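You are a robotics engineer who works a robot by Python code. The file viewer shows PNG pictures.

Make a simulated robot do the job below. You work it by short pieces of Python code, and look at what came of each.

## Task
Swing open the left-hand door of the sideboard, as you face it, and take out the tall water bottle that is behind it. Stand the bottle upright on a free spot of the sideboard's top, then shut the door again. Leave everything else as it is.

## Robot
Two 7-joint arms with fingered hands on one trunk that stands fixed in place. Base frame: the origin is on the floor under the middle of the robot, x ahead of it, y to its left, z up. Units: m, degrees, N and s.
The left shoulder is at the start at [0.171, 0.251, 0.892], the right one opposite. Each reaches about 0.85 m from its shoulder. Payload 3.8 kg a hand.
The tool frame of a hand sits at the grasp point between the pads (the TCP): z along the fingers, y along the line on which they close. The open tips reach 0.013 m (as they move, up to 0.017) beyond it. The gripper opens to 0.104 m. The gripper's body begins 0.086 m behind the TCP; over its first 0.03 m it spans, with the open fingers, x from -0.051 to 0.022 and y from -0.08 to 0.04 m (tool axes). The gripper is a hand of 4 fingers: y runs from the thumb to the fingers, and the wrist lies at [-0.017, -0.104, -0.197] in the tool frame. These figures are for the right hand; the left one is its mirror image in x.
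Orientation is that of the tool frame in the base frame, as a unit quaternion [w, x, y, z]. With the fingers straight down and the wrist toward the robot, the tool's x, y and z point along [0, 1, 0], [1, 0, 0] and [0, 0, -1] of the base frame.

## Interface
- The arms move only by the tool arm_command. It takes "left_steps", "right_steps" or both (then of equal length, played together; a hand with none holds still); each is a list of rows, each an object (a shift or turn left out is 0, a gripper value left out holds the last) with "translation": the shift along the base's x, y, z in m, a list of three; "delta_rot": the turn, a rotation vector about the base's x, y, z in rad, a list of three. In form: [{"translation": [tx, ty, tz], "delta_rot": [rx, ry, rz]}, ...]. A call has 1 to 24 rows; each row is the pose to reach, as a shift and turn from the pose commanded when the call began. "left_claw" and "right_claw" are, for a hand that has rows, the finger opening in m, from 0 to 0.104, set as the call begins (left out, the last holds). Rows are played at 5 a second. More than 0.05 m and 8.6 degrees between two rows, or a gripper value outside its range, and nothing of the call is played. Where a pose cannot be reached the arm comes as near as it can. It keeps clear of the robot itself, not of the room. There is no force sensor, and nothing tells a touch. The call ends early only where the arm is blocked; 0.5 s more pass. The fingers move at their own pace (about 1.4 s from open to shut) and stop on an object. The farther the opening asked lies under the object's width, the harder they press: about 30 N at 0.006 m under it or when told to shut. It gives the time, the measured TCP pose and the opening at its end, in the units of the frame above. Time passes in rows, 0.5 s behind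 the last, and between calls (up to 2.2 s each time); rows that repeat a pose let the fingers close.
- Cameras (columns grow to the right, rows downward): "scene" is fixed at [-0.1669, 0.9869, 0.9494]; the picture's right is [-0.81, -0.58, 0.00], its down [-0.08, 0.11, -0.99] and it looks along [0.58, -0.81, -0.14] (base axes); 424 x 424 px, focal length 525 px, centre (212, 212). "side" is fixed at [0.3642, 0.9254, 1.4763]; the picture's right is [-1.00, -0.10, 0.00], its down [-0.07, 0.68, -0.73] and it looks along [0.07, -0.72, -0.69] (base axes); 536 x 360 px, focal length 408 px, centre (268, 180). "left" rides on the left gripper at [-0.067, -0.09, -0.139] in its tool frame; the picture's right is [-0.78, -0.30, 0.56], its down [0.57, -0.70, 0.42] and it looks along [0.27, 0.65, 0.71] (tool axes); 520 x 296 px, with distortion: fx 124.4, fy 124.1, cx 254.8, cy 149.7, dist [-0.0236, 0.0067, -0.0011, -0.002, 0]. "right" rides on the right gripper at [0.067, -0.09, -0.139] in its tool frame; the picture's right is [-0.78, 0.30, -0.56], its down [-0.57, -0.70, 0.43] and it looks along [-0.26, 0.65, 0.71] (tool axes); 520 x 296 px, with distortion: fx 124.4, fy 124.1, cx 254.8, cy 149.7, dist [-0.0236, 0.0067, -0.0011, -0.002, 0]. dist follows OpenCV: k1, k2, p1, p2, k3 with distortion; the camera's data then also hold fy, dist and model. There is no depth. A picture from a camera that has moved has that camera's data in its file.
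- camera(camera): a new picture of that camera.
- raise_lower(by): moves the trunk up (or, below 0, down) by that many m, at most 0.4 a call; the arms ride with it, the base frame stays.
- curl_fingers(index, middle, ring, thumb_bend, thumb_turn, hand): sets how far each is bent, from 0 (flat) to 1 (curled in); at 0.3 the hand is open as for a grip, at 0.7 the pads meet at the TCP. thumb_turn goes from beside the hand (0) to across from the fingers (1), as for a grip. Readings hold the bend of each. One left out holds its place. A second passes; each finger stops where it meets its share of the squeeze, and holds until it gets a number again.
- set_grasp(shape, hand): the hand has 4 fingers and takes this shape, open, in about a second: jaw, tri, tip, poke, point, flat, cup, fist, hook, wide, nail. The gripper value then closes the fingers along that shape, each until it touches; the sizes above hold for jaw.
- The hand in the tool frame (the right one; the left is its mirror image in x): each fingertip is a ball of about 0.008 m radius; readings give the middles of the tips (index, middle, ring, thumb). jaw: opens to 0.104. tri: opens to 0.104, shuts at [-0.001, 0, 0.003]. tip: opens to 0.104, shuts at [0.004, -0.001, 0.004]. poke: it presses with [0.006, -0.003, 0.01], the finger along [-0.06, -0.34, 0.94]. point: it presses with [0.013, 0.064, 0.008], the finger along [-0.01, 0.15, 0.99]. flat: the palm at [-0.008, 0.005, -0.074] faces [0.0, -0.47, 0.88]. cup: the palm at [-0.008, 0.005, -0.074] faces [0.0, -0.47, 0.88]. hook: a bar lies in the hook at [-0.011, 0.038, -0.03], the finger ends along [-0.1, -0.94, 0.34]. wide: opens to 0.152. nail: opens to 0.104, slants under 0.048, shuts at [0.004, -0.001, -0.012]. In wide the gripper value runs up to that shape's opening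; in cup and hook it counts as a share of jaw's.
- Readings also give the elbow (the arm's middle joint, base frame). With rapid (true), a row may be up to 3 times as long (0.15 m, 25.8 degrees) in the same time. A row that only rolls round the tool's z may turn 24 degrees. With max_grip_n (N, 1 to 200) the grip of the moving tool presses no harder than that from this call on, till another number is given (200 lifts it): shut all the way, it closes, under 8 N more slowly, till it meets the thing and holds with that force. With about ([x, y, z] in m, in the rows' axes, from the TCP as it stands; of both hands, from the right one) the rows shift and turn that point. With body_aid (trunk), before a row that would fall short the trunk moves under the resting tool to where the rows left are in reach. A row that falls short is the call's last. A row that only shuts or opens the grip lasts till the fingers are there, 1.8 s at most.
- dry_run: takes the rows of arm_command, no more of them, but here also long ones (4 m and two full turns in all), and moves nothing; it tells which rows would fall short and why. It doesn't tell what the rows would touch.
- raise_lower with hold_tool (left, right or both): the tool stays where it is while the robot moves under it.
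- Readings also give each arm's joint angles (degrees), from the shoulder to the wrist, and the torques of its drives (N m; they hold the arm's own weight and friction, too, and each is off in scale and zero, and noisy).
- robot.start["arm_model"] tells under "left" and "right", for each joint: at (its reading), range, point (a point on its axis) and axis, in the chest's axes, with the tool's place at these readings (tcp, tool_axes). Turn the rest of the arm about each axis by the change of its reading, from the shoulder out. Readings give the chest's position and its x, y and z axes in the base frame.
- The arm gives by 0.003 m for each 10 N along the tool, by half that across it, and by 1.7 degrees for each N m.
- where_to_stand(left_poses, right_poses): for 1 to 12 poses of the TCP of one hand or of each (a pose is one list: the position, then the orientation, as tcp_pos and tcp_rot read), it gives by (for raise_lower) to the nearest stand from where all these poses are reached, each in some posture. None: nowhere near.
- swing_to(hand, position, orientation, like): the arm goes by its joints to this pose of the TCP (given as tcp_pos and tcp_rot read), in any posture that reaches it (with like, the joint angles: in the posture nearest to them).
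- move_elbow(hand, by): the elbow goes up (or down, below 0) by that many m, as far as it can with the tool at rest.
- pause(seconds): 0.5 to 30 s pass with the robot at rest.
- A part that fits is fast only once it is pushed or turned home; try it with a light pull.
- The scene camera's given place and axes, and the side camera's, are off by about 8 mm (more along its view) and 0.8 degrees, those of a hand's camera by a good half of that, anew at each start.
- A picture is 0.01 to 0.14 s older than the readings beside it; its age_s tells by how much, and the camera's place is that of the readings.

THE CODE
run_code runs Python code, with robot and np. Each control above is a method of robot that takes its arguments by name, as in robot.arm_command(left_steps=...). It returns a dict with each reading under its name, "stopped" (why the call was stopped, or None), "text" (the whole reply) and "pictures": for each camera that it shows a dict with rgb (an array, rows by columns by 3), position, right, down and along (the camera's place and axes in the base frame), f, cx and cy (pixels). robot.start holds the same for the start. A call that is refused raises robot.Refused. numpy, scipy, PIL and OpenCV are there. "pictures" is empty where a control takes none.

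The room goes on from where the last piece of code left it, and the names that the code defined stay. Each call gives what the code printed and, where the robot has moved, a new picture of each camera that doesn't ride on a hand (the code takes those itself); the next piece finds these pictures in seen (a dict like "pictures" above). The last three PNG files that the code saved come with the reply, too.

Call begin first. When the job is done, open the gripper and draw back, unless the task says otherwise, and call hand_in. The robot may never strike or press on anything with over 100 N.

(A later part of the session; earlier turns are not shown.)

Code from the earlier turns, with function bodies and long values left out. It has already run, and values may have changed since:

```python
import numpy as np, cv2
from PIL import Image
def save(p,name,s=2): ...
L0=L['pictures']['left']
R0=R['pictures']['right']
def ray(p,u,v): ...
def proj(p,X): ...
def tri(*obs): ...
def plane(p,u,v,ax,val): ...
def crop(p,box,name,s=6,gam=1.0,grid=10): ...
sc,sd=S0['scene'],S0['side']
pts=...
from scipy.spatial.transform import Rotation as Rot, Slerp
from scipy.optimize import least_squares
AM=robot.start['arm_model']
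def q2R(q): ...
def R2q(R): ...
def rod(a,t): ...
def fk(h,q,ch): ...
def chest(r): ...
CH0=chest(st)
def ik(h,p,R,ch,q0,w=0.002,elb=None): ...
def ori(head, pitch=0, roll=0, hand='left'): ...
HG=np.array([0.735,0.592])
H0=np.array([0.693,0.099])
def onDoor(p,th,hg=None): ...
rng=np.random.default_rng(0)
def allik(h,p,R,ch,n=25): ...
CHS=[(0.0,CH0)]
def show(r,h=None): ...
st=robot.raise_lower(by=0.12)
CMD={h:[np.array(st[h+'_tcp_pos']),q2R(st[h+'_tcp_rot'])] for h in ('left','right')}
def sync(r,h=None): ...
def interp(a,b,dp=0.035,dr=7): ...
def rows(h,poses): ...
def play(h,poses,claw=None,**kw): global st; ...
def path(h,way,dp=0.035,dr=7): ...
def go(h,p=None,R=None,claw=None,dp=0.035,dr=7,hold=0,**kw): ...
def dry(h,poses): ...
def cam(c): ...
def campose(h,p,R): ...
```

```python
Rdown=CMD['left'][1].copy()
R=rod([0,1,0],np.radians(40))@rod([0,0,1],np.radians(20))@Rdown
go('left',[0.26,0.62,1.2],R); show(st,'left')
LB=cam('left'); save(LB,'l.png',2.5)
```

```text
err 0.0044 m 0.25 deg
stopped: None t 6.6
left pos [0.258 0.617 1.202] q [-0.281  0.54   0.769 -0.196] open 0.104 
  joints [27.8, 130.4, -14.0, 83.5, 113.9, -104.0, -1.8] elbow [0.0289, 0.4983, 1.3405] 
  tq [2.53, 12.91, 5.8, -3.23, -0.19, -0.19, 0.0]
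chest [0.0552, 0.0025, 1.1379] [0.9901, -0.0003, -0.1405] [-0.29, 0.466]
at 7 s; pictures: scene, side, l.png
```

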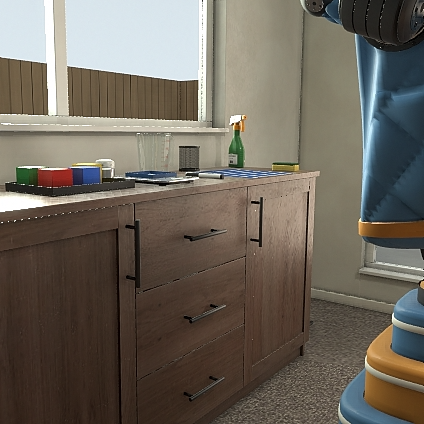

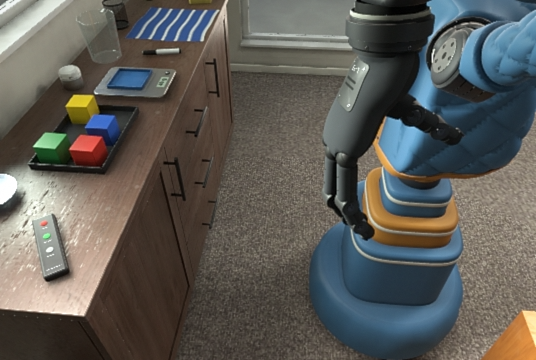

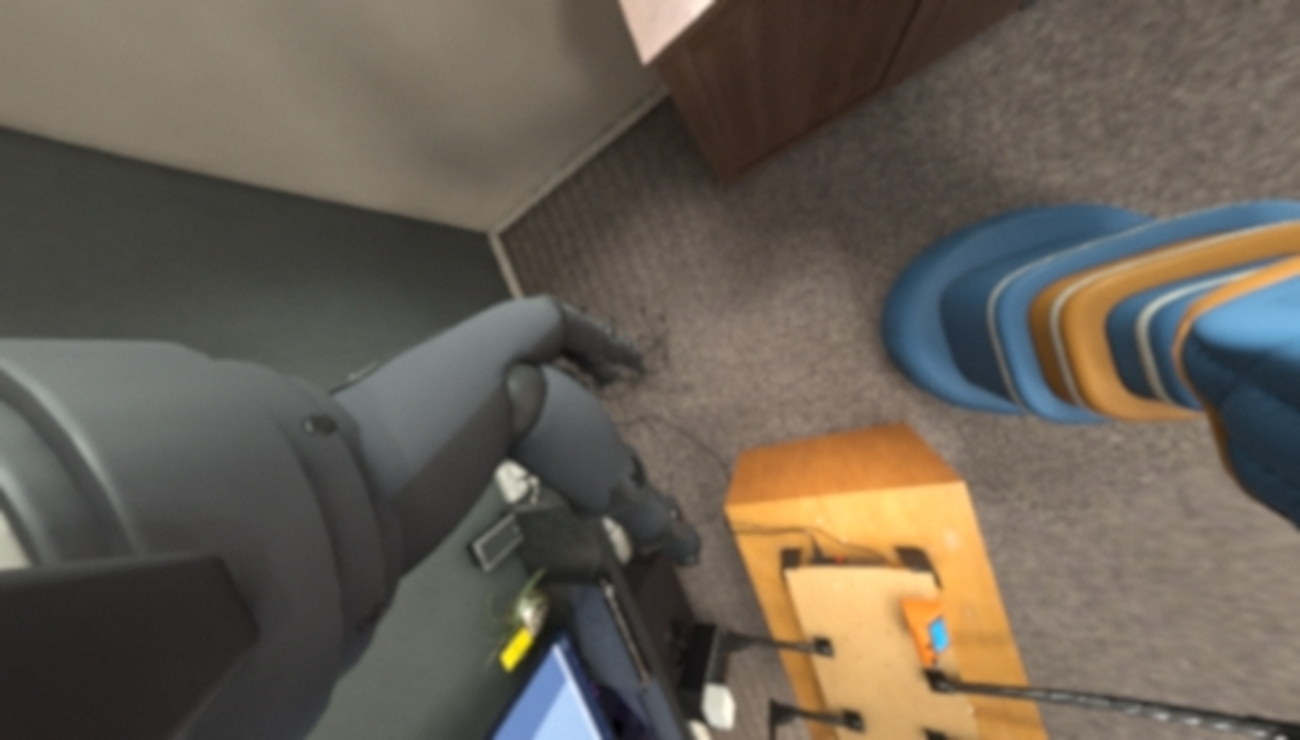

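```python
print(tri((sd,523,311),(LB,963/2.5,481/2.5)), plane(LB,905/2.5,423/2.5,2,0), plane(LB,727/2.5,505/2.5,2,0.42))
for u,v in [(935,682),(822,646),(853,718)]: print(plane(LB,u/2.5,v/2.5,2,0.45))
CHS.append((0.24,chest(st)))
def chAt(d):
    ds=[c[0] for c in CHS[:3]]
    p=np.array([np.polyval(np.polyfit(ds,[c[1][0][i] for c in CHS[:3]],2),d) for i in range(3)])
    a=np.polyval(np.polyfit(ds,[np.arcsin(-c[1][1][2,0]) for c in CHS[:3]],2),d)
    return p,rod([0,1,0],a)
def sched(th): return np.interp(th,[0,20,50,85],[-20,-25,-30,-45])
for d in (0.12,0.18,0.24):
  for pt in (25,40):
    ch=chAt(d); print('== d',d,'pitch',pt)
    q=np.array([45,10,-43,80,136,70,-41.])
    for th in (0,15,30,45,60,75,85):
        p=np.r_[onDoor(H0,th),0.68]
        q,e=ik('left',p,ori(sched(th),pt),ch,q)
        P=fk('left',q,ch)[2]
        print(th,round(e,3),q.round(0),P[3],P[5])
```

```text
(array([-0.273,  0.295,  0.443]), [0.0043, 0.0043]) [-0.294  0.29   0.   ] [-0.275  0.888  0.42 ]
[-0.856  0.488  0.45 ]
[-0.774  0.748  0.45 ]
[-1.041  0.736  0.45 ]
== d 0.12 pitch 25
0 0.0 [ 38.   6. -45.  87. 136.  70. -34.] [0.263 0.266 0.728] [0.483 0.064 0.748]
15 0.0 [ 21.  19. -48. 114. 133.  75. -36.] [0.17  0.337 0.708] [0.355 0.106 0.748]
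30 0.0 [  5.  38. -51. 133. 126.  77. -26.] [0.086 0.433 0.749] [0.24  0.176 0.748]
45 0.0 [-12.  65. -53. 140. 115.  78.  -1.] [0.059 0.533 0.866] [0.144 0.272 0.748]
60 0.0 [-21.  90. -62. 132. 101.  85.  34.] [0.112 0.574 0.988] [0.075 0.4   0.748]
75 0.0 [-26.  99. -69. 110.  92.  90.  63.] [0.14  0.574 1.028] [0.039 0.547 0.748]
85 0.0 [-27.  98. -69.  89.  88.  91.  81.] [0.134 0.574 1.02 ] [0.035 0.648 0.748]
== d 0.12 pitch 40
0 0.0 [ 43.   4. -42.  87. 148.  80. -51.] [0.286 0.252 0.74 ] [0.506 0.056 0.794]
15 0.0 [ 26.  16. -46. 117. 145.  88. -54.] [0.196 0.318 0.709] [0.377 0.096 0.794]
30 0.0 [  9.  34. -48. 138. 141.  88. -47.] [0.105 0.414 0.735] [0.261 0.165 0.794]
45 0.183 [-31.  48. -25. 143. 126.  65. -30.] [-0.026  0.483  0.839] [0.161 0.261 0.768]
60 0.0 [-35.  99. -49. 142. 116.  85.  22.] [0.151 0.573 1.02 ] [0.095 0.386 0.793]
75 0.0 [-39. 111. -61. 120. 104.  89.  53.] [0.196 0.562 1.057] [0.057 0.531 0.793]
85 0.0 [-41. 109. -63. 100.  98.  88.  70.] [0.191 0.564 1.05 ] [0.052 0.631 0.793]
== d 0.18 pitch 25
0 0.0 [ 38.   4. -49.  69. 133.  62. -21.] [0.258 0.254 0.799] [0.483 0.064 0.748]
15 0.0 [ 22.  19. -53. 100. 131.  70. -24.] [0.166 0.336 0.773] [0.355 0.106 0.748]
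30 0.0 [  6.  37. -54. 118. 125.  72. -17.] [0.083 0.424 0.803] [0.24  0.176 0.748]
45 0.0 [ -9.  58. -56. 126. 115.  73.   4.] [0.043 0.513 0.893] [0.144 0.272 0.748]
60 0.0 [-18.  80. -61. 120. 103.  76.  34.] [0.064 0.564 0.997] [0.075 0.4   0.748]
75 0.0 [-22.  89. -65. 100.  91.  79.  63.] [0.083 0.573 1.042] [0.039 0.547 0.748]
85 0.0 [-21.  87. -66.  78.  82.  80.  83.] [0.078 0.572 1.034] [0.035 0.648 0.748]
== d 0.18 pitch 40
0 0.0 [ 41.   2. -43.  71. 145.  70. -43.] [0.27  0.24  0.807] [0.506 0.056 0.794]
15 0.0 [ 22.  15. -47. 103. 143.  78. -46.] [0.174 0.314 0.77 ] [0.377 0.096 0.794]
30 0.0 [  6.  33. -48. 125. 140.  79. -40.] [0.085 0.407 0.793] [0.261 0.165 0.794]
45 0.0 [-12.  57. -47. 135. 133.  74. -20.] [0.035 0.511 0.892] [0.165 0.261 0.793]
60 0.0 [-23.  86. -54. 131. 119.  72.  17.] [0.079 0.571 1.028] [0.095 0.386 0.793]
75 0.0 [-28.  98. -61. 111. 102.  72.  49.] [0.115 0.574 1.084] [0.057 0.531 0.793]
85 0.0 [-30.  98. -62.  91.  91.  72.  69.] [0.113 0.574 1.081] [0.052 0.631 0.793]
== d 0.24 pitch 25
0 0.0 [ 42.  -1. -56.  43. 129.  55.  -2.] [0.267 0.221 0.882] [0.483 0.064 0.748]
15 0.0 [ 24.  17. -59.  83. 129.  66. -10.] [0.172 0.324 0.839] [0.355 0.106 0.748]
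30 0.0 [ 10.  34. -61. 103. 124.  69.  -5.] [0.094 0.412 0.858] [0.24  0.176 0.748]
45 0.0 [ -2.  53. -64. 112. 115.  70.  11.] [0.046 0.493 0.924] [0.144 0.272 0.748]
60 0.0 [ -9.  70. -68. 107. 103.  70.  36.] [0.041 0.546 1.006] [0.075 0.4   0.748]
75 0.0 [-12.  78. -72.  87.  88.  72.  65.] [0.048 0.561 1.046] [0.039 0.547 0.748]
85 0.0 [ -9.  75. -74.  64.  77.  74.  87.] [0.048 0.557 1.032] [0.035 0.648 0.748]
== d 0.24 pitch 40
0 0.0 [ 42.  -3. -44.  49. 140.  58. -31.] [0.267 0.213 0.884] [0.506 0.056 0.793]
15 0.0 [ 21.  12. -47.  88. 141.  69. -38.] [0.162 0.3   0.831] [0.377 0.096 0.794]
30 0.0 [  4.  29. -48. 110. 137.  70. -34.] [0.072 0.391 0.846] [0.261 0.165 0.793]
45 0.0 [-11.  51. -48. 121. 131.  67. -17.] [0.018 0.487 0.922] [0.165 0.261 0.793]
60 0.0 [-23.  74. -50. 118. 118.  62.  14.] [0.03  0.555 1.032] [0.095 0.386 0.793]
75 0.0 [-27.  86. -55. 100.  99.  61.  48.] [0.057 0.572 1.09 ] [0.057 0.531 0.793]
85 0.0 [-26.  85. -56.  80.  83.  60.  70.] [0.056 0.571 1.086] [0.052 0.631 0.793]
at 7 s; pictures: none, as the robot has not moved
```

```python
st=robot.raise_lower(by=-0.06); sync(st); show(st)
ch=chest(st)
p=np.array([0.45,0.25,0.78]);R=ori(-20,20)
q,e=ik('left',p,R,ch,[6,37,-54,118,125,72,-17]);print(q,e)
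q0=np.array(st['left_joint angles'])
for s in np.linspace(0,1,7):
    a,B,P=fk('left',q0+(q-q0)*s,ch);print(a,P[3],P[5])
def sched(th): return np.interp(th,[0,30,60,85],[0,-25,-38,-48])
q=np.array([38,4,-49,69,133,62,-21.])
for th in (0,10,20,30,45,60,75,85):
    p=np.r_[onDoor(H0,th),0.685]
    q,e=ik('left',p,ori(sched(th),20),ch,q)
    P=fk('left',q,ch)[2]
    print(th,round(e,3),q.round(0),P[3],P[5])
```

```text
stopped: None t 7.9
left pos [0.257 0.617 1.143] q [-0.279  0.54   0.77  -0.195] open 0.104 
  joints [40.2, 121.1, -8.7, 86.0, 103.7, -115.3, 1.2] elbow [0.0381, 0.5288, 1.2323] 
  tq [1.04, 11.26, 5.68, -1.99, -0.26, 0.02, 0.02]
right pos [0.595 0.029 1.219] q [0.    0.707 0.707 0.   ] open 0.1035 
  joints [119.9, -12.5, -37.4, 52.0, 35.6, -116.1, 42.0] elbow [0.3802, -0.1653, 1.1974] 
  tq [15.85, 2.44, 2.33, 5.44, -0.51, 0.55, 0.04]
chest [0.0755, 0.0022, 1.0794] [0.9808, -0.0004, -0.195] [-0.23, 0.526]
[  2.889  46.575 -46.055 136.336 130.274  80.588 -19.18 ] 1.2442416092216873e-06
[0.251 0.616 1.146] [0.036 0.53  1.232] [0.297 0.596 1.364]
[0.395 0.574 1.002] [0.079 0.559 1.175] [0.373 0.59  1.223]
[0.488 0.461 0.893] [0.11  0.573 1.107] [0.406 0.548 1.082]
[0.53  0.338 0.844] [0.125 0.57  1.033] [0.399 0.477 0.959]
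[0.537 0.26  0.836] [0.124 0.552 0.96 ] [0.359 0.389 0.873]
[0.515 0.241 0.823] [0.107 0.518 0.893] [0.299 0.298 0.83 ]
[0.45 0.25 0.78] [0.077 0.471 0.838] [0.235 0.217 0.831]
0 0.0 [ 45. -10. -48.  47. 123.  77.  -3.] [0.283 0.176 0.827] [ 0.503 -0.005  0.736]
10 0.0 [ 29.   6. -53.  81. 123.  80. -13.] [0.207 0.26  0.774] [0.405 0.038 0.736]
20 0.0 [ 18.  21. -56. 102. 123.  79. -14.] [0.145 0.341 0.77 ] [0.315 0.098 0.736]
30 0.0 [  8.  37. -59. 116. 121.  75.  -9.] [0.094 0.426 0.804] [0.235 0.172 0.736]
45 0.0 [ -4.  61. -63. 124. 110.  74.  12.] [0.058 0.521 0.899] [0.14  0.284 0.736]
60 0.0 [-11.  80. -69. 116.  96.  77.  41.] [0.069 0.564 0.996] [0.073 0.417 0.736]
75 0.0 [-15.  87. -72.  95.  85.  81.  69.] [0.079 0.572 1.032] [0.038 0.562 0.736]
85 0.0 [-14.  84. -72.  72.  78.  84.  89.] [0.073 0.569 1.018] [0.035 0.663 0.736]
at 8 s; pictures: scene, side
```

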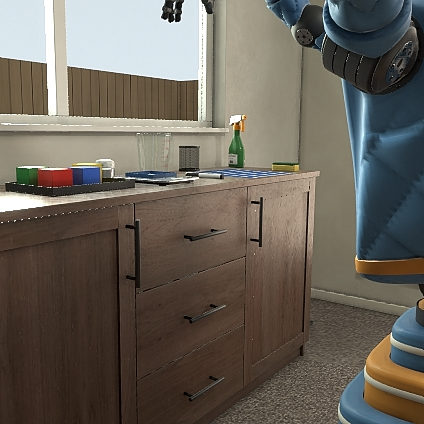

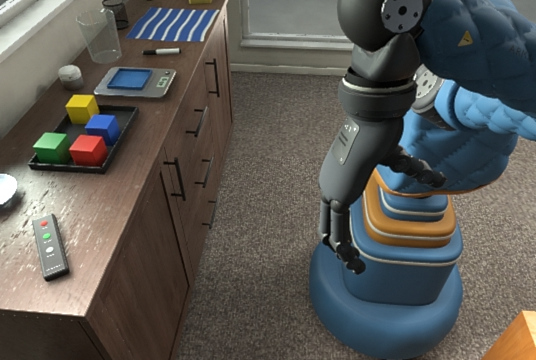

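```python
st=robot.swing_to(hand='left',position=[0.47,0.27,0.74],orientation=R2q(ori(-20,20)),like=[5,42,-55,125,125,78,-12]); sync(st,'left'); show(st,'left')
ps=path('left',[([0.60,0.10,0.685],ori(0,20))])
dry('left',ps)
```

```text
stopped: None t 13.3
left pos [0.47 0.27 0.74] q [ 0.567  0.142  0.806 -0.099] open 0.1041 
  joints [4.3, 48.5, -47.0, 127.9, 129.6, 75.6, -10.9] elbow [0.0843, 0.4786, 0.8457] 
  tq [2.87, 4.82, 3.02, 4.96, -1.23, -0.2, -0.04]
chest [0.0757, 0.0007, 1.0795] [0.9807, -0.0002, -0.1954] [-0.23, 0.526]
every row is in reach
left fingertips at the last pose, as now bent (base frame): [[0.607, 0.159, 0.696], [0.6, 0.16, 0.674], [0.588, 0.16, 0.653], [0.601, 0.04, 0.685]]
at 13 s; pictures: scene, side
```

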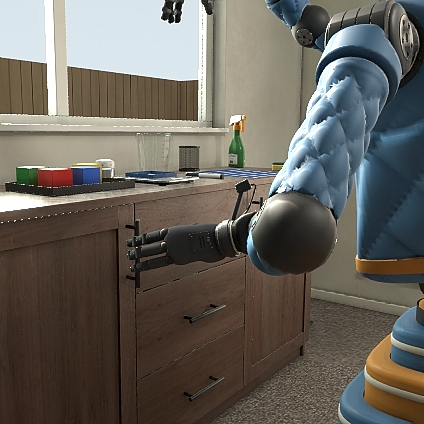

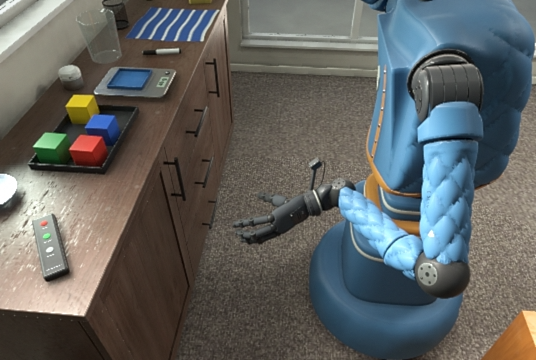

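```python
LA=cam('left')
go('left',[0.62,0.10,0.685],ori(0,20),claw=0.06); show(st,'left')
LC=cam('left')
def mark(p,pts,name,box=None,s=3,gam=0.7):
    from PIL import ImageDraw
    if box is None: box=(0,0,p['rgb'].shape[1],p['rgb'].shape[0])
    crop(p,box,name,s,gam,10 if s>=4 else 20)
    im=Image.open(name);d=ImageDraw.Draw(im)
    for u,v in proj(p,np.array(pts,float)):
        x,y=(u-box[0])*s,(v-box[1])*s; d.ellipse([x-3,y-3,x+3,y+3],outline=(0,255,0))
    im.save(name)
HP=[[0.693,0.099,0.7534],[0.693,0.099,0.5894],[0.729,0.099,0.7338],[0.729,0.099,0.6096]]
mark(LA,HP,'a.png',(200,40,460,200),5)
mark(LC,HP,'b.png',(180,60,400,240),6)
```

```text
err 0.0026 m 0.38 deg
stopped: None t 15.3
left pos [0.619 0.098 0.686] q [ 0.571  0.     0.821 -0.001] open 0.0602 
  joints [33.4, -2.1, -53.0, 71.1, 122.3, 87.9, -9.5] elbow [0.2274, 0.2146, 0.7857] 
  tq [8.68, -5.51, 1.99, 5.67, -1.12, -0.21, -0.09]
chest [0.0758, 0.0001, 1.0784] [0.9806, -0.0001, -0.1959] [-0.23, 0.526]
at 15 s; pictures: scene, side, a.png, b.png
```

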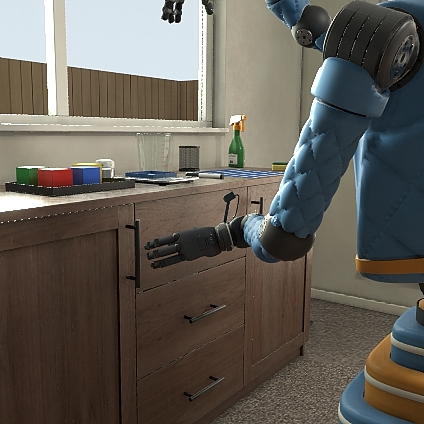

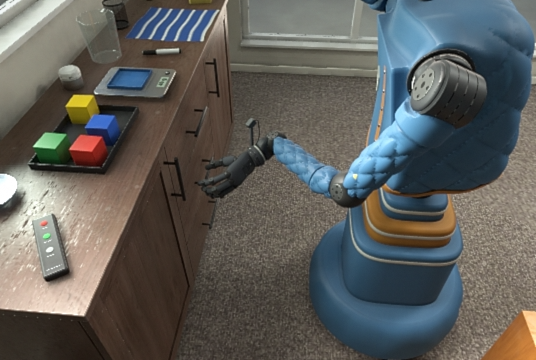

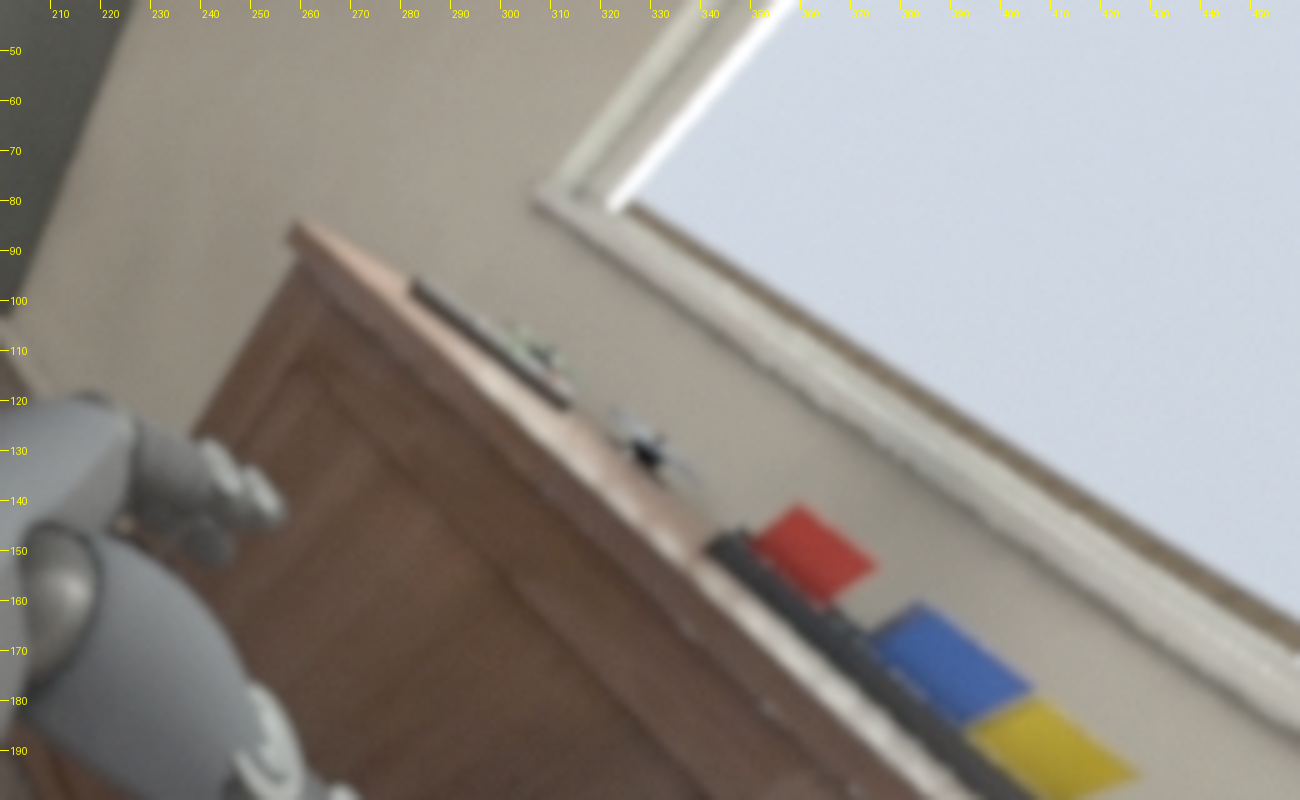

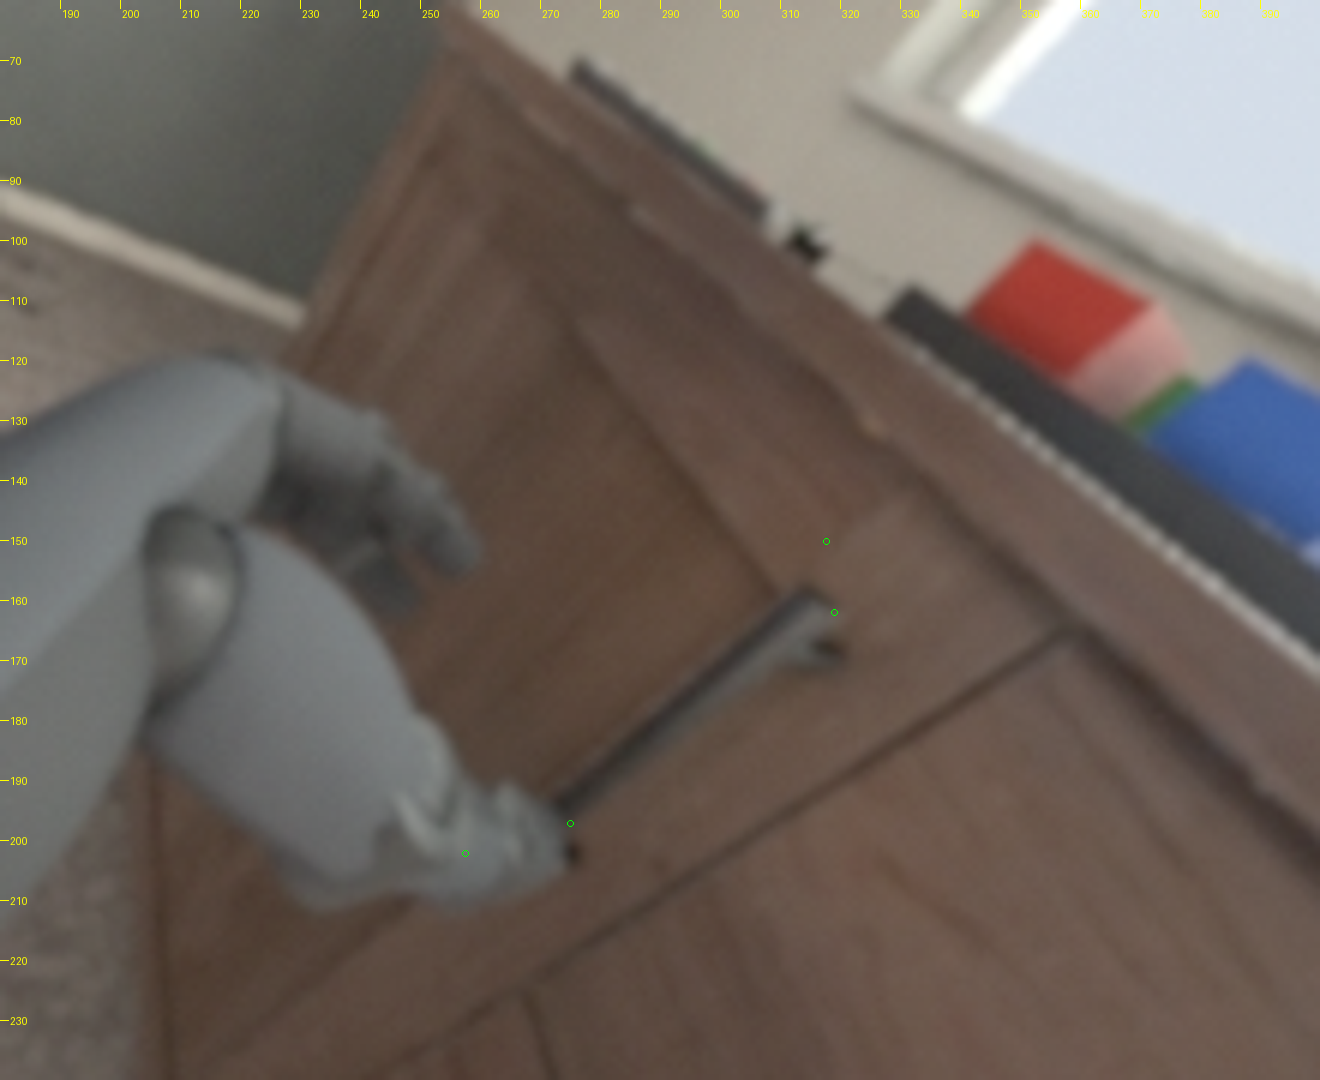

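```python
def tips(r,h='left'): return np.array(r[h+'_fingertips'])@q2R(r[h+'_tcp_rot']).T+np.array(r[h+'_tcp_pos'])
T1=tips(st); S1=dict(seen); print(T1, proj(S1['scene'],T1),proj(S1['side'],T1),proj(LC,T1))
mark(LA,HP,'a.png',(240,160,440,296),6)
mark(S1['scene'],list(T1)+HP,'b.png',(110,190,230,300),10)
mark(S1['side'],list(T1)+HP,'c.png',(150,120,270,215),10)
```

```text
[[0.627 0.136 0.694]
 [0.619 0.136 0.674]
 [0.608 0.136 0.655]
 [0.621 0.06  0.686]] [[145.034 252.375]
 [147.871 261.26 ]
 [151.785 270.363]
 [169.02  250.32 ]] [[200.902 183.774]
 [204.378 188.808]
 [209.155 194.007]
 [208.696 167.679]] [[253.837 150.992]
 [244.009 158.478]
 [232.384 164.616]
 [265.126 199.378]]
at 15 s; pictures: a.png, b.png, c.png
```

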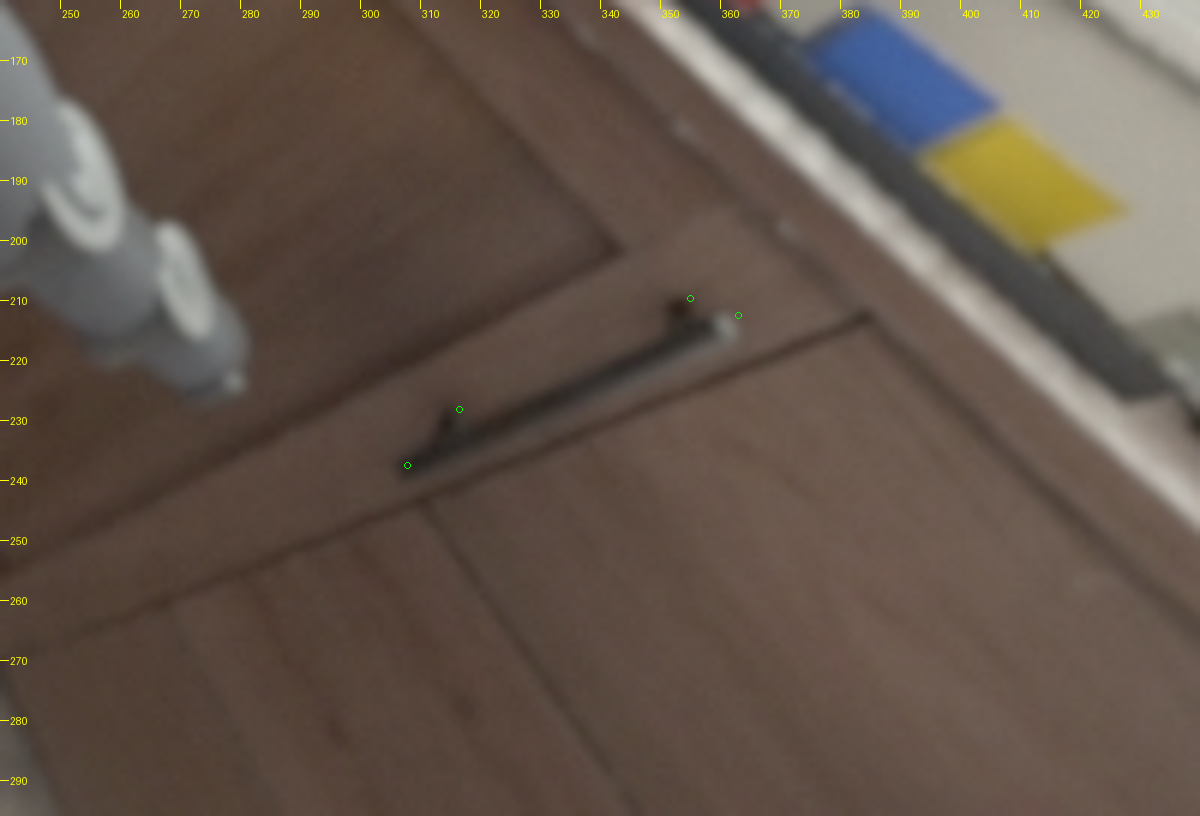

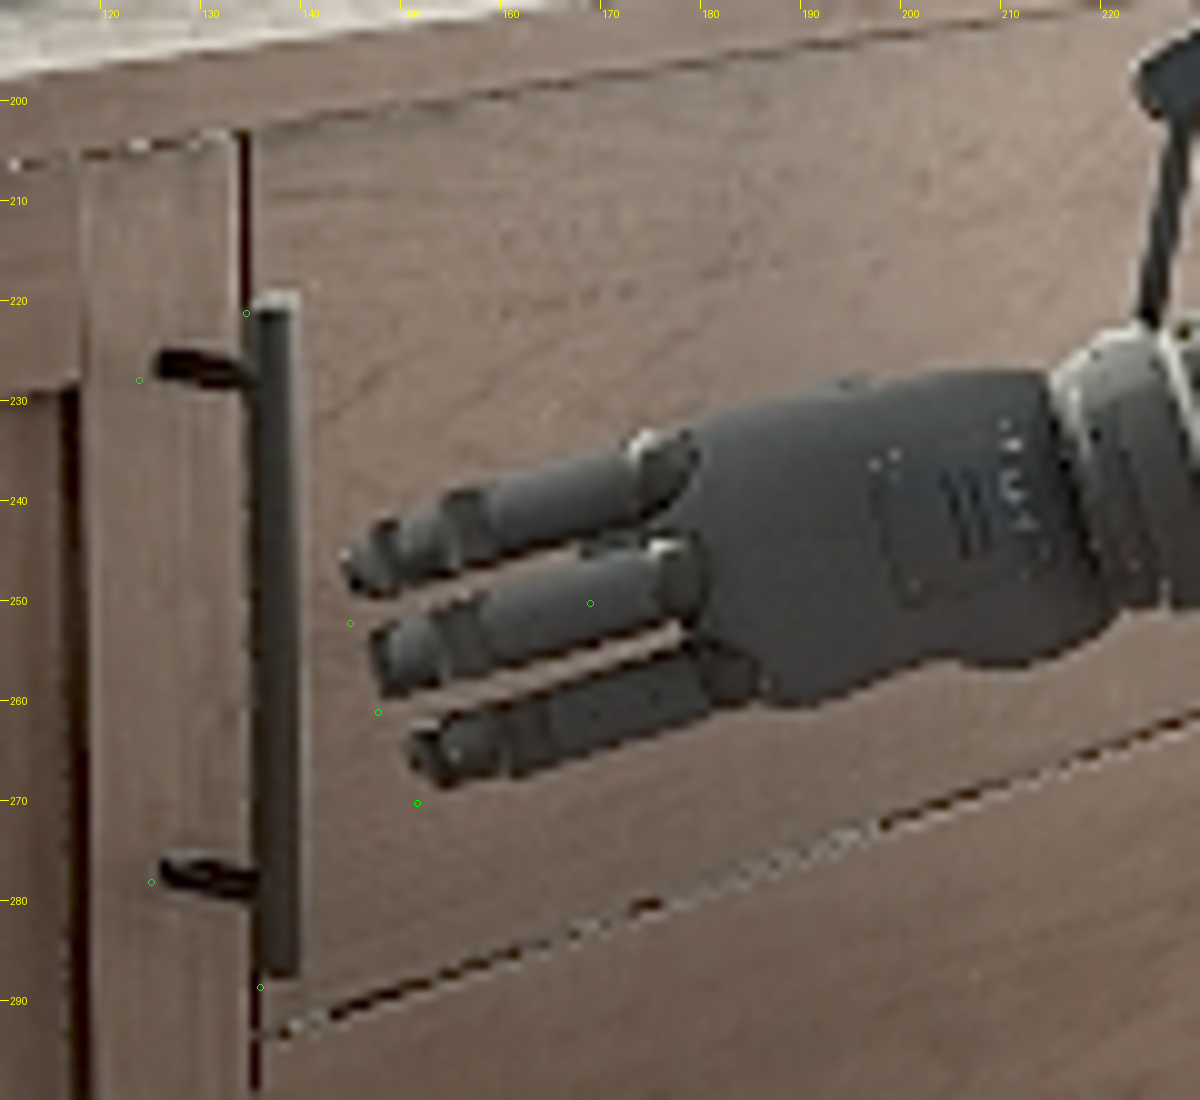

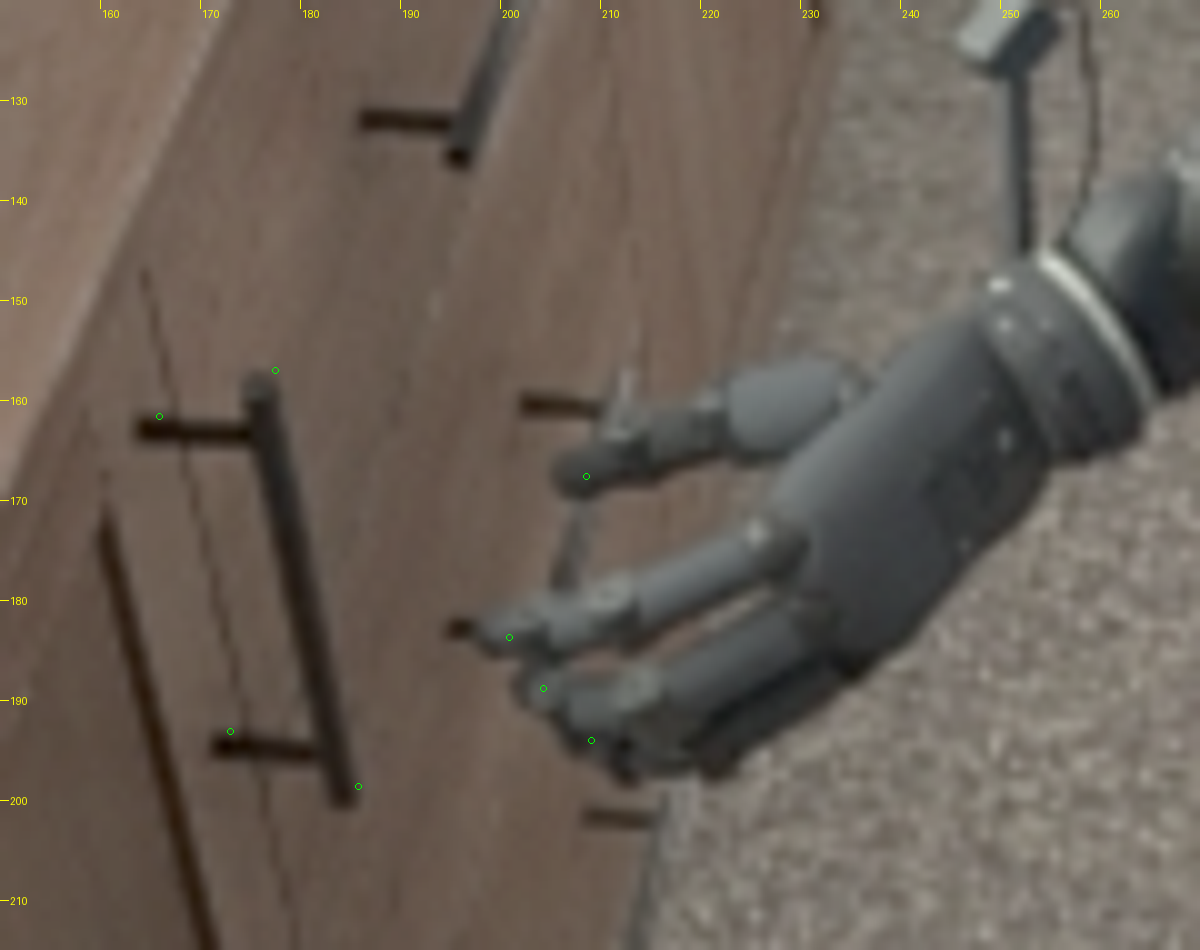

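```python
CAMN={id(sc):'scene',id(sd):'side',id(L0):'left',id(LA):'left',id(LC):'left',id(LB):'left',id(R0):'right'}
def corr(p,c):
    d=dict(p); A=np.stack([p['right'],p['down'],p['along']],1).astype(float)
    d['position']=np.array(p['position'])+A@c[:3]; B=A@Rot.from_rotvec(c[3:]).as_matrix()
    d['right'],d['down'],d['along']=B.T; return d
OB={k:list(v) for k,v in pts.items() if k!='rposts'}
OB['htop']+=[(LC,316.3,160.3),(LA,360.7,214)]
OB['hbot']+=[(LA,307.3,238)]
OB['post1']+=[(LC,319,168.5),(LA,353,211)]
OB['post2']+=[(LC,274.5,202),(LA,314.5,229.5)]
OB['doorTR']+=[(LC,357.5,164.3),(LA,384.5,212.8)]
OB['panelTR']+=[(LA,342.5,201.5)]
OB['junc']=[(sc,135.5,293.7),(LC,267.3,224),(LA,310.5,243.5)]
OB['corner']+=[(LA,259.5,84.5),(LB,645/2.5,64/2.5)]
KN=[(T1[0],sc,147.3,246.5),(T1[1],sc,150,256),(T1[2],sc,153.7,265.3),(T1[0],sd,200.3,183.2),(T1[1],sd,204,188.5),(T1[3],sd,208.2,167.3),(T1[0],LC,254.5,150.5),(T1[3],LC,267,199.5)]
names=['scene','side','left','right']; sig={'scene':[.006,.006,.01,.01,.01,.01],'side':[.006,.006,.01,.01,.01,.01],'left':[.003,.003,.005,.006,.006,.006],'right':[.003,.003,.005,.006,.006,.006]}
def bundle():
    keys=list(OB); x0=np.r_[np.zeros(24),np.concatenate([tri(*OB[k])[0] for k in keys])]
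    def f(x):
        C={n:x[6*i:6*i+6] for i,n in enumerate(names)}; r=[C[n]/np.array(sig[n]) for n in names]
        for j,k in enumerate(keys):
            for p,u,v in OB[k]: r.append((proj(corr(p,C[CAMN[id(p)]]),x[24+3*j:27+3*j])[0]+0.5*('dist' in p)*0-[u,v])/0.8)
        for X,p,u,v in KN: r.append((proj(corr(p,C[CAMN[id(p)]]),X)[0]-[u,v])/1.0)
        return np.concatenate(r)
    s=least_squares(f,x0,loss='soft_l1')
    print('rms',np.sqrt(np.mean(s.fun**2)))
    return {n:s.x[6*i:6*i+6] for i,n in enumerate(names)},{k:s.x[24+3*j:27+3*j] for j,k in enumerate(keys)}
CC,PT=bundle()
np.set_printoptions(precision=4)
print(CC)
for k,v in PT.items(): print(k,v)
```

```text
rms 0.6165877019204689
{'scene': array([-0.0003,  0.0013, -0.0014, -0.0087, -0.0045, -0.0059]), 'side': array([-0.0022, -0.004 , -0.    , -0.0056,  0.003 ,  0.0075]), 'left': array([-0.0017, -0.0011, -0.0029, -0.0027, -0.0007,  0.0035]), 'right': array([ 0.0004,  0.0003,  0.0008, -0.0004,  0.0012, -0.0007])}
htop [0.7001 0.0923 0.7411]
hbot [0.6994 0.0943 0.5769]
post1 [0.737  0.0935 0.7233]
post2 [0.7362 0.0942 0.5948]
doorTR [0.7354 0.0641 0.7734]
tray [0.8326 0.2308 0.8027]
corner [0.7275 0.5948 0.799 ]
dr1post [ 0.7354 -0.1311  0.662 ]
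dr2post [ 0.7361 -0.1312  0.428 ]
dr3post [ 0.7367 -0.1302  0.1954]
panelBR [0.7378 0.1263 0.1397]
panelTR [0.737  0.1238 0.7202]
junc [0.7377 0.0637 0.5455]
at 15 s; pictures: none, as the robot has not moved
```

```python
def cc(c,p=None): return corr(cam(c) if p is None else p,CC[c])
sdc=cc('side',sd); scc=cc('scene',sc)
print('door left edge',plane(sdc,112,360,0,0.737),plane(sdc,90,324,0,0.737),'gap',plane(sdc,78.5,321.5,1,0.58),plane(sdc,104,359,1,0.58))
LAc=cc('left',LA); print(plane(LAc,260,92,0,0.737),plane(LAc,239,125,0,0.737), plane(cc('left',L0),293,179,0,0.737))
H0=np.array([0.700,0.093])
go('left',[0.68,0.094,0.672],ori(0,20),claw=0.045,dp=0.02); show(st,'left')
HP=[PT['htop'],PT['hbot'],PT['post1'],PT['post2']]
mark(cc('left'),HP+list(tips(st)),'a.png',(180,60,400,240),5)
mark(cc('side'),HP+list(tips(st)),'b.png',(150,120,270,215),8)
```

```text
door left edge [0.737  0.5876 0.5919] [0.737  0.5856 0.75  ] gap [0.7639 0.58   0.7444] [0.7632 0.58   0.5733]
[0.737  0.5789 0.7794] [0.737  0.5825 0.6087] [0.737  0.5731 0.0681]
err 0.0013 m 0.40 deg
stopped: None t 17.4
left pos [0.6812 0.0941 0.6726] q [ 0.571  0.001  0.821 -0.001] open 0.0458 
  joints [48.7, -5.1, -64.9, 49.3, 138.1, 84.8, 2.4] elbow [0.2957, 0.1949, 0.8337] 
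  tq [11.15, -5.11, 2.06, 4.29, -1.23, 0.26, -0.14]
chest [0.0762, -0.0001, 1.0786] [0.9806, -0.0001, -0.1961] [-0.23, 0.526]
at 17 s; pictures: scene, side, a.png, b.png
```

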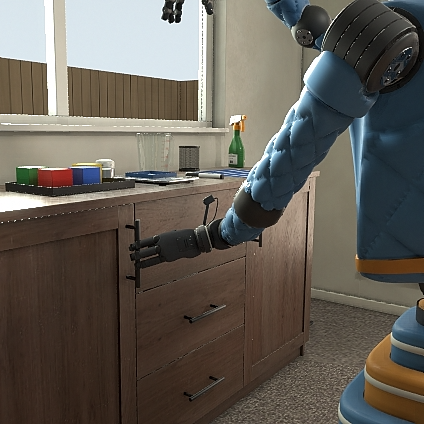

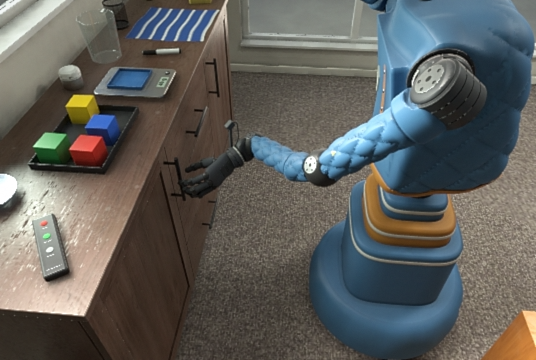

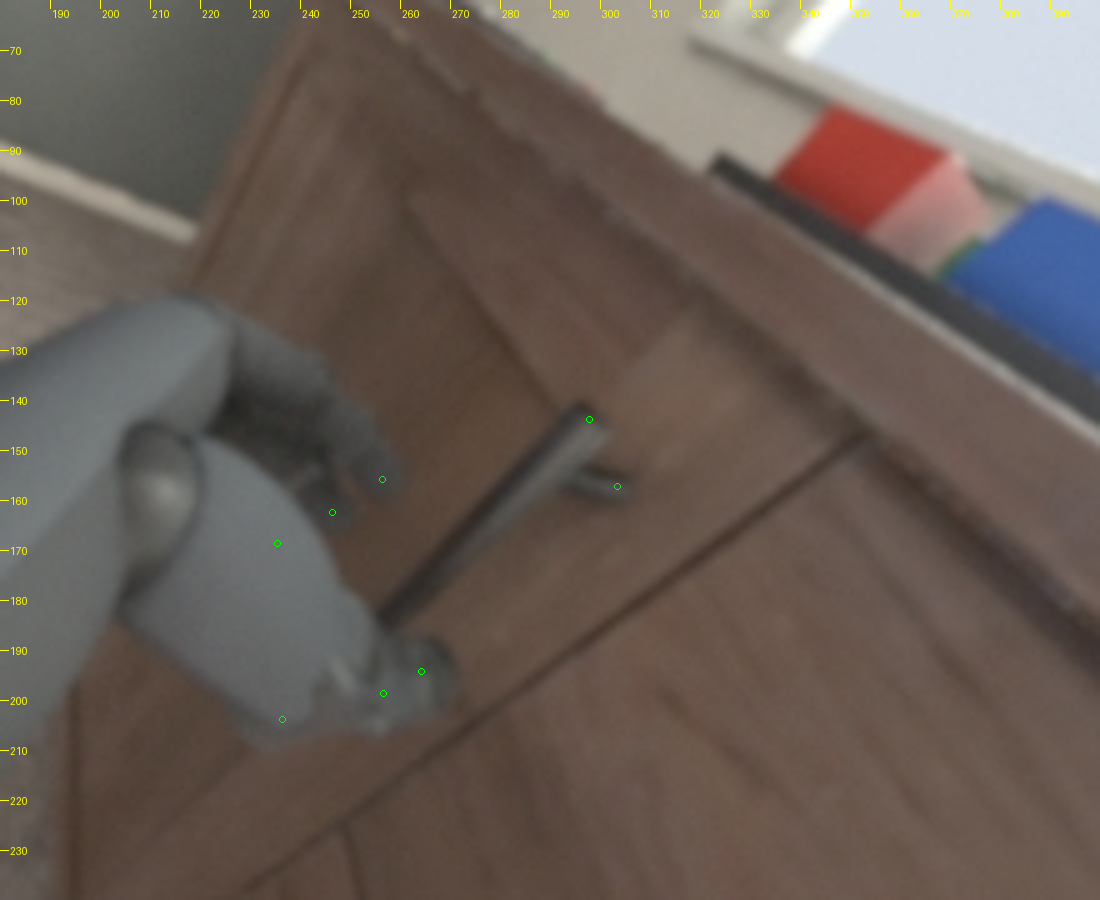

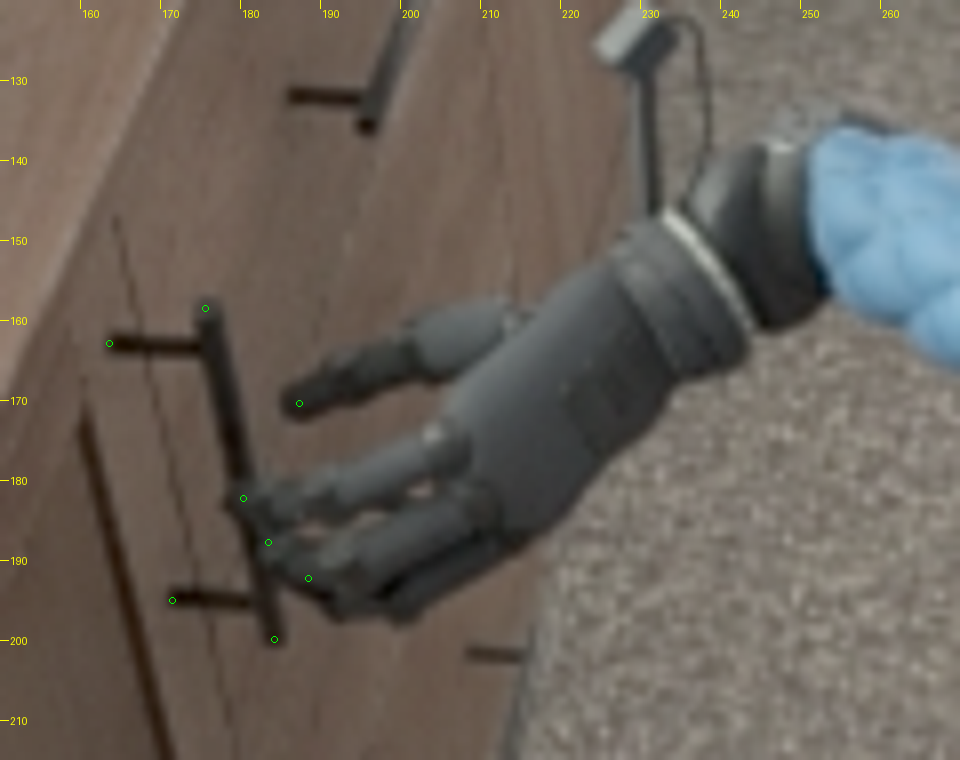

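```python
go('left',[0.709,0.0935,0.672],None,dp=0.01); show(st,'left')
go('left',claw=0.0,hold=5,max_grip_n=20); show(st,'left'); print(st['left_fingertips'],st['left_bend'])
mark(cc('left'),HP+list(tips(st)),'a.png',(180,60,400,240),5)
mark(cc('side'),HP+list(tips(st)),'b.png',(150,120,270,215),8)
```

```text
err 0.0017 m 0.40 deg
stopped: None t 19.1
left pos [0.7102 0.0947 0.6722] q [ 0.571  0.001  0.821 -0.001] open 0.0458 
  joints [54.7, -9.3, -68.7, 36.4, 143.4, 79.8, 6.9] elbow [0.3176, 0.174, 0.8559] 
  tq [12.69, -5.55, 1.88, 3.8, -1.19, 0.26, -0.11]
chest [0.0767, 0.0001, 1.0781] [0.9805, 0.0, -0.1966] [-0.23, 0.526]
err 0.0018 m 0.44 deg
stopped: None t 22.7
left pos [0.7107 0.0939 0.6725] q [ 0.571  0.002  0.821 -0.001] open 0.0001 
  joints [54.9, -9.6, -68.8, 35.8, 143.3, 79.6, 7.0] elbow [0.3138, 0.1718, 0.8586] 
  tq [12.57, -5.14, 1.8, 2.69, -0.98, 0.86, 0.15]
chest [0.0771, -0.0002, 1.0781] [0.9804, 0.0, -0.197] [-0.23, 0.526]
[[-0.0074, 0.0036, 0.0018], [0.0112, 0.0025, 0.0025], [0.0292, 0.0117, -0.0001], [0.0012, -0.0067, 0.0012]] [0.72, 0.71, 0.68, 0.7, 1.0]
at 23 s; pictures: scene, side, a.png, b.png
```

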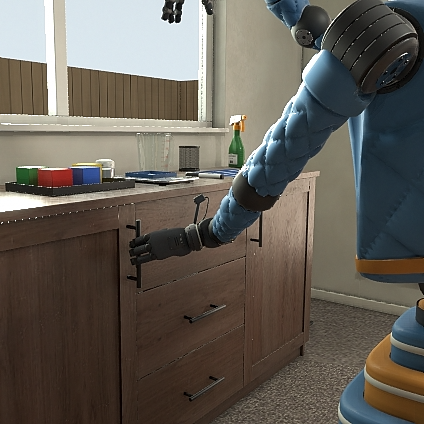

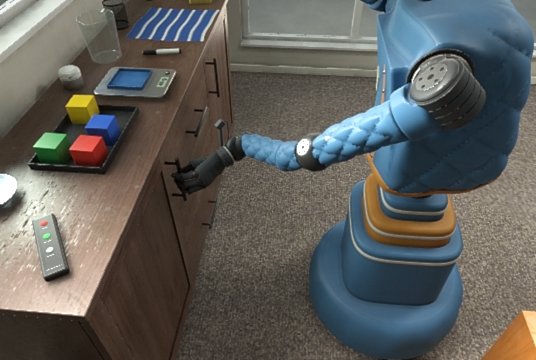

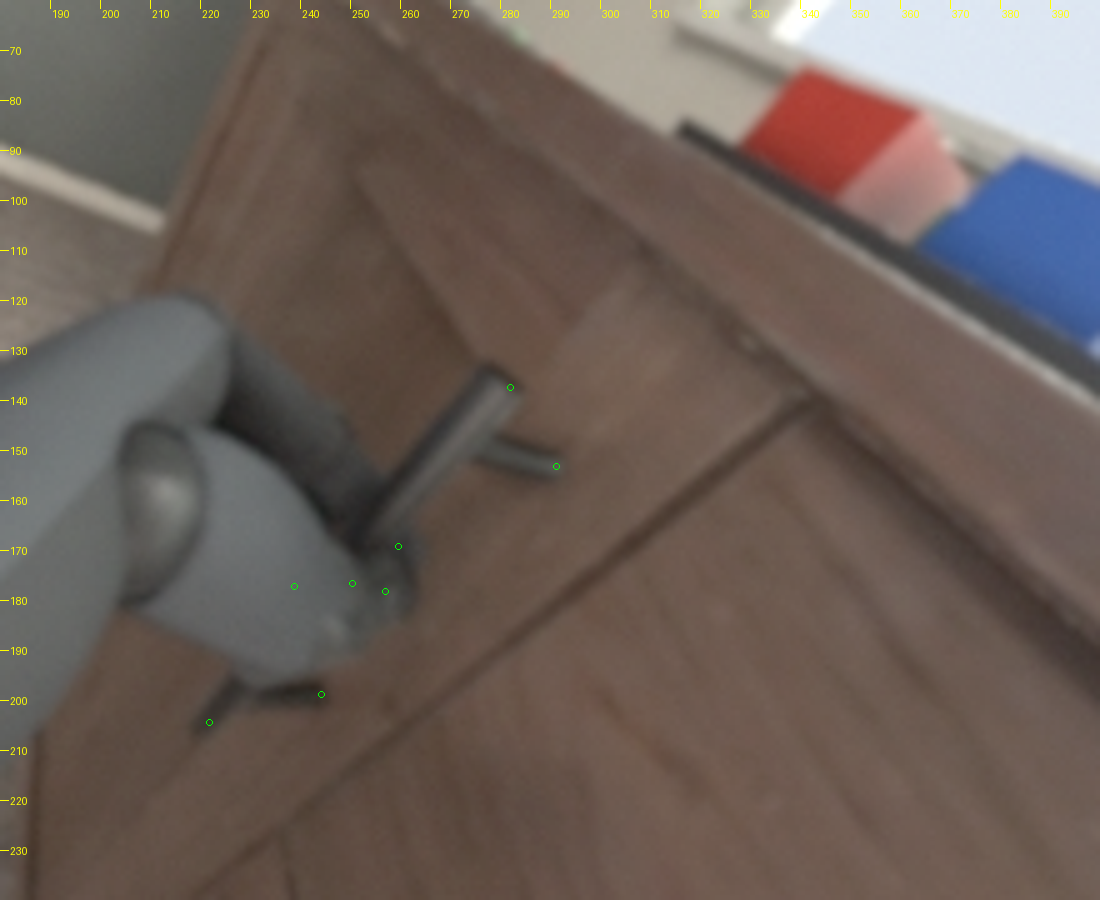

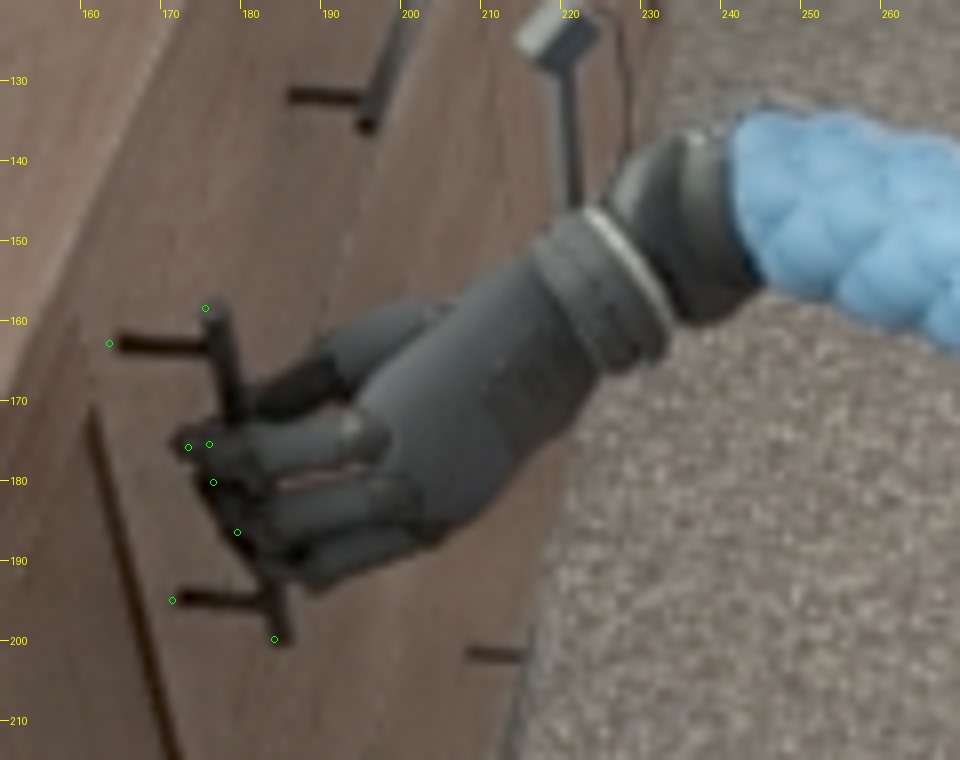

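```python
HG=np.array([0.745,0.58]); H0=np.array([0.700,0.0935])
def hpose(th,hd=None,off=0.011,z=0.672,pt=20):
    hd=sched(th) if hd is None else hd
    b=onDoor(H0,th)+off*np.array([np.cos(np.radians(hd)),np.sin(np.radians(hd))])
    return np.r_[b,z],ori(hd,pt)
def arc(a,b,step=1.5): return [hpose(t) for t in np.linspace(a,b,int(np.ceil(abs(b-a)/step))+1)[1:]]
def rep():
    e=np.array(st['left_tcp_pos'])-CMD['left'][0]
    print('err tool',CMD['left'][1].T@e,'rot',np.degrees(Rot.from_matrix(q2R(st['left_tcp_rot'])@CMD['left'][1].T).as_rotvec()),'tips',st['left_fingertips'],st['left_opening']); show(st,'left')
ps=arc(0.3,4,0.7)+arc(4,20)
dry('left',ps)
play('left',ps); rep()
def doorpts(th): return [np.r_[onDoor(PT[k],th),PT[k][2]] for k in ('htop','hbot','post1','post2','doorTR')]
mark(cc('left'),doorpts(20),'a.png',(180,60,400,240),5)
mark(cc('side'),doorpts(20),'b.png',(60,100,360,360),4)
```

```text
every row is in reach
left fingertips at the last pose, as now bent (base frame): [[0.552, 0.137, 0.678], [0.547, 0.138, 0.661], [0.54, 0.149, 0.644], [0.546, 0.13, 0.671]]
err 0.0018 m 0.34 deg
err tool [-0.0005 -0.0018 -0.0002] rot [-0.2604  0.2155  0.0305] tips [[-0.0068, 0.0027, 0.0035], [0.0111, 0.0013, 0.0031], [0.0305, 0.0079, -0.0003], [0.0006, -0.0048, 0.0012]] 0.0001
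stopped: None t 26.5
left pos [0.5463 0.1334 0.6725] q [ 0.566  0.117  0.811 -0.085] open 0.0001 
  joints [37.3, 24.8, -79.5, 97.9, 137.4, 92.0, -1.0] elbow [0.2311, 0.3592, 0.8064] 
  tq [8.32, 1.65, 5.0, 3.13, -1.15, 0.69, 0.06]
chest [0.0765, 0.001, 1.0792] [0.9807, -0.0001, -0.1957] [-0.23, 0.526]
at 27 s; pictures: scene, side, a.png, b.png
```

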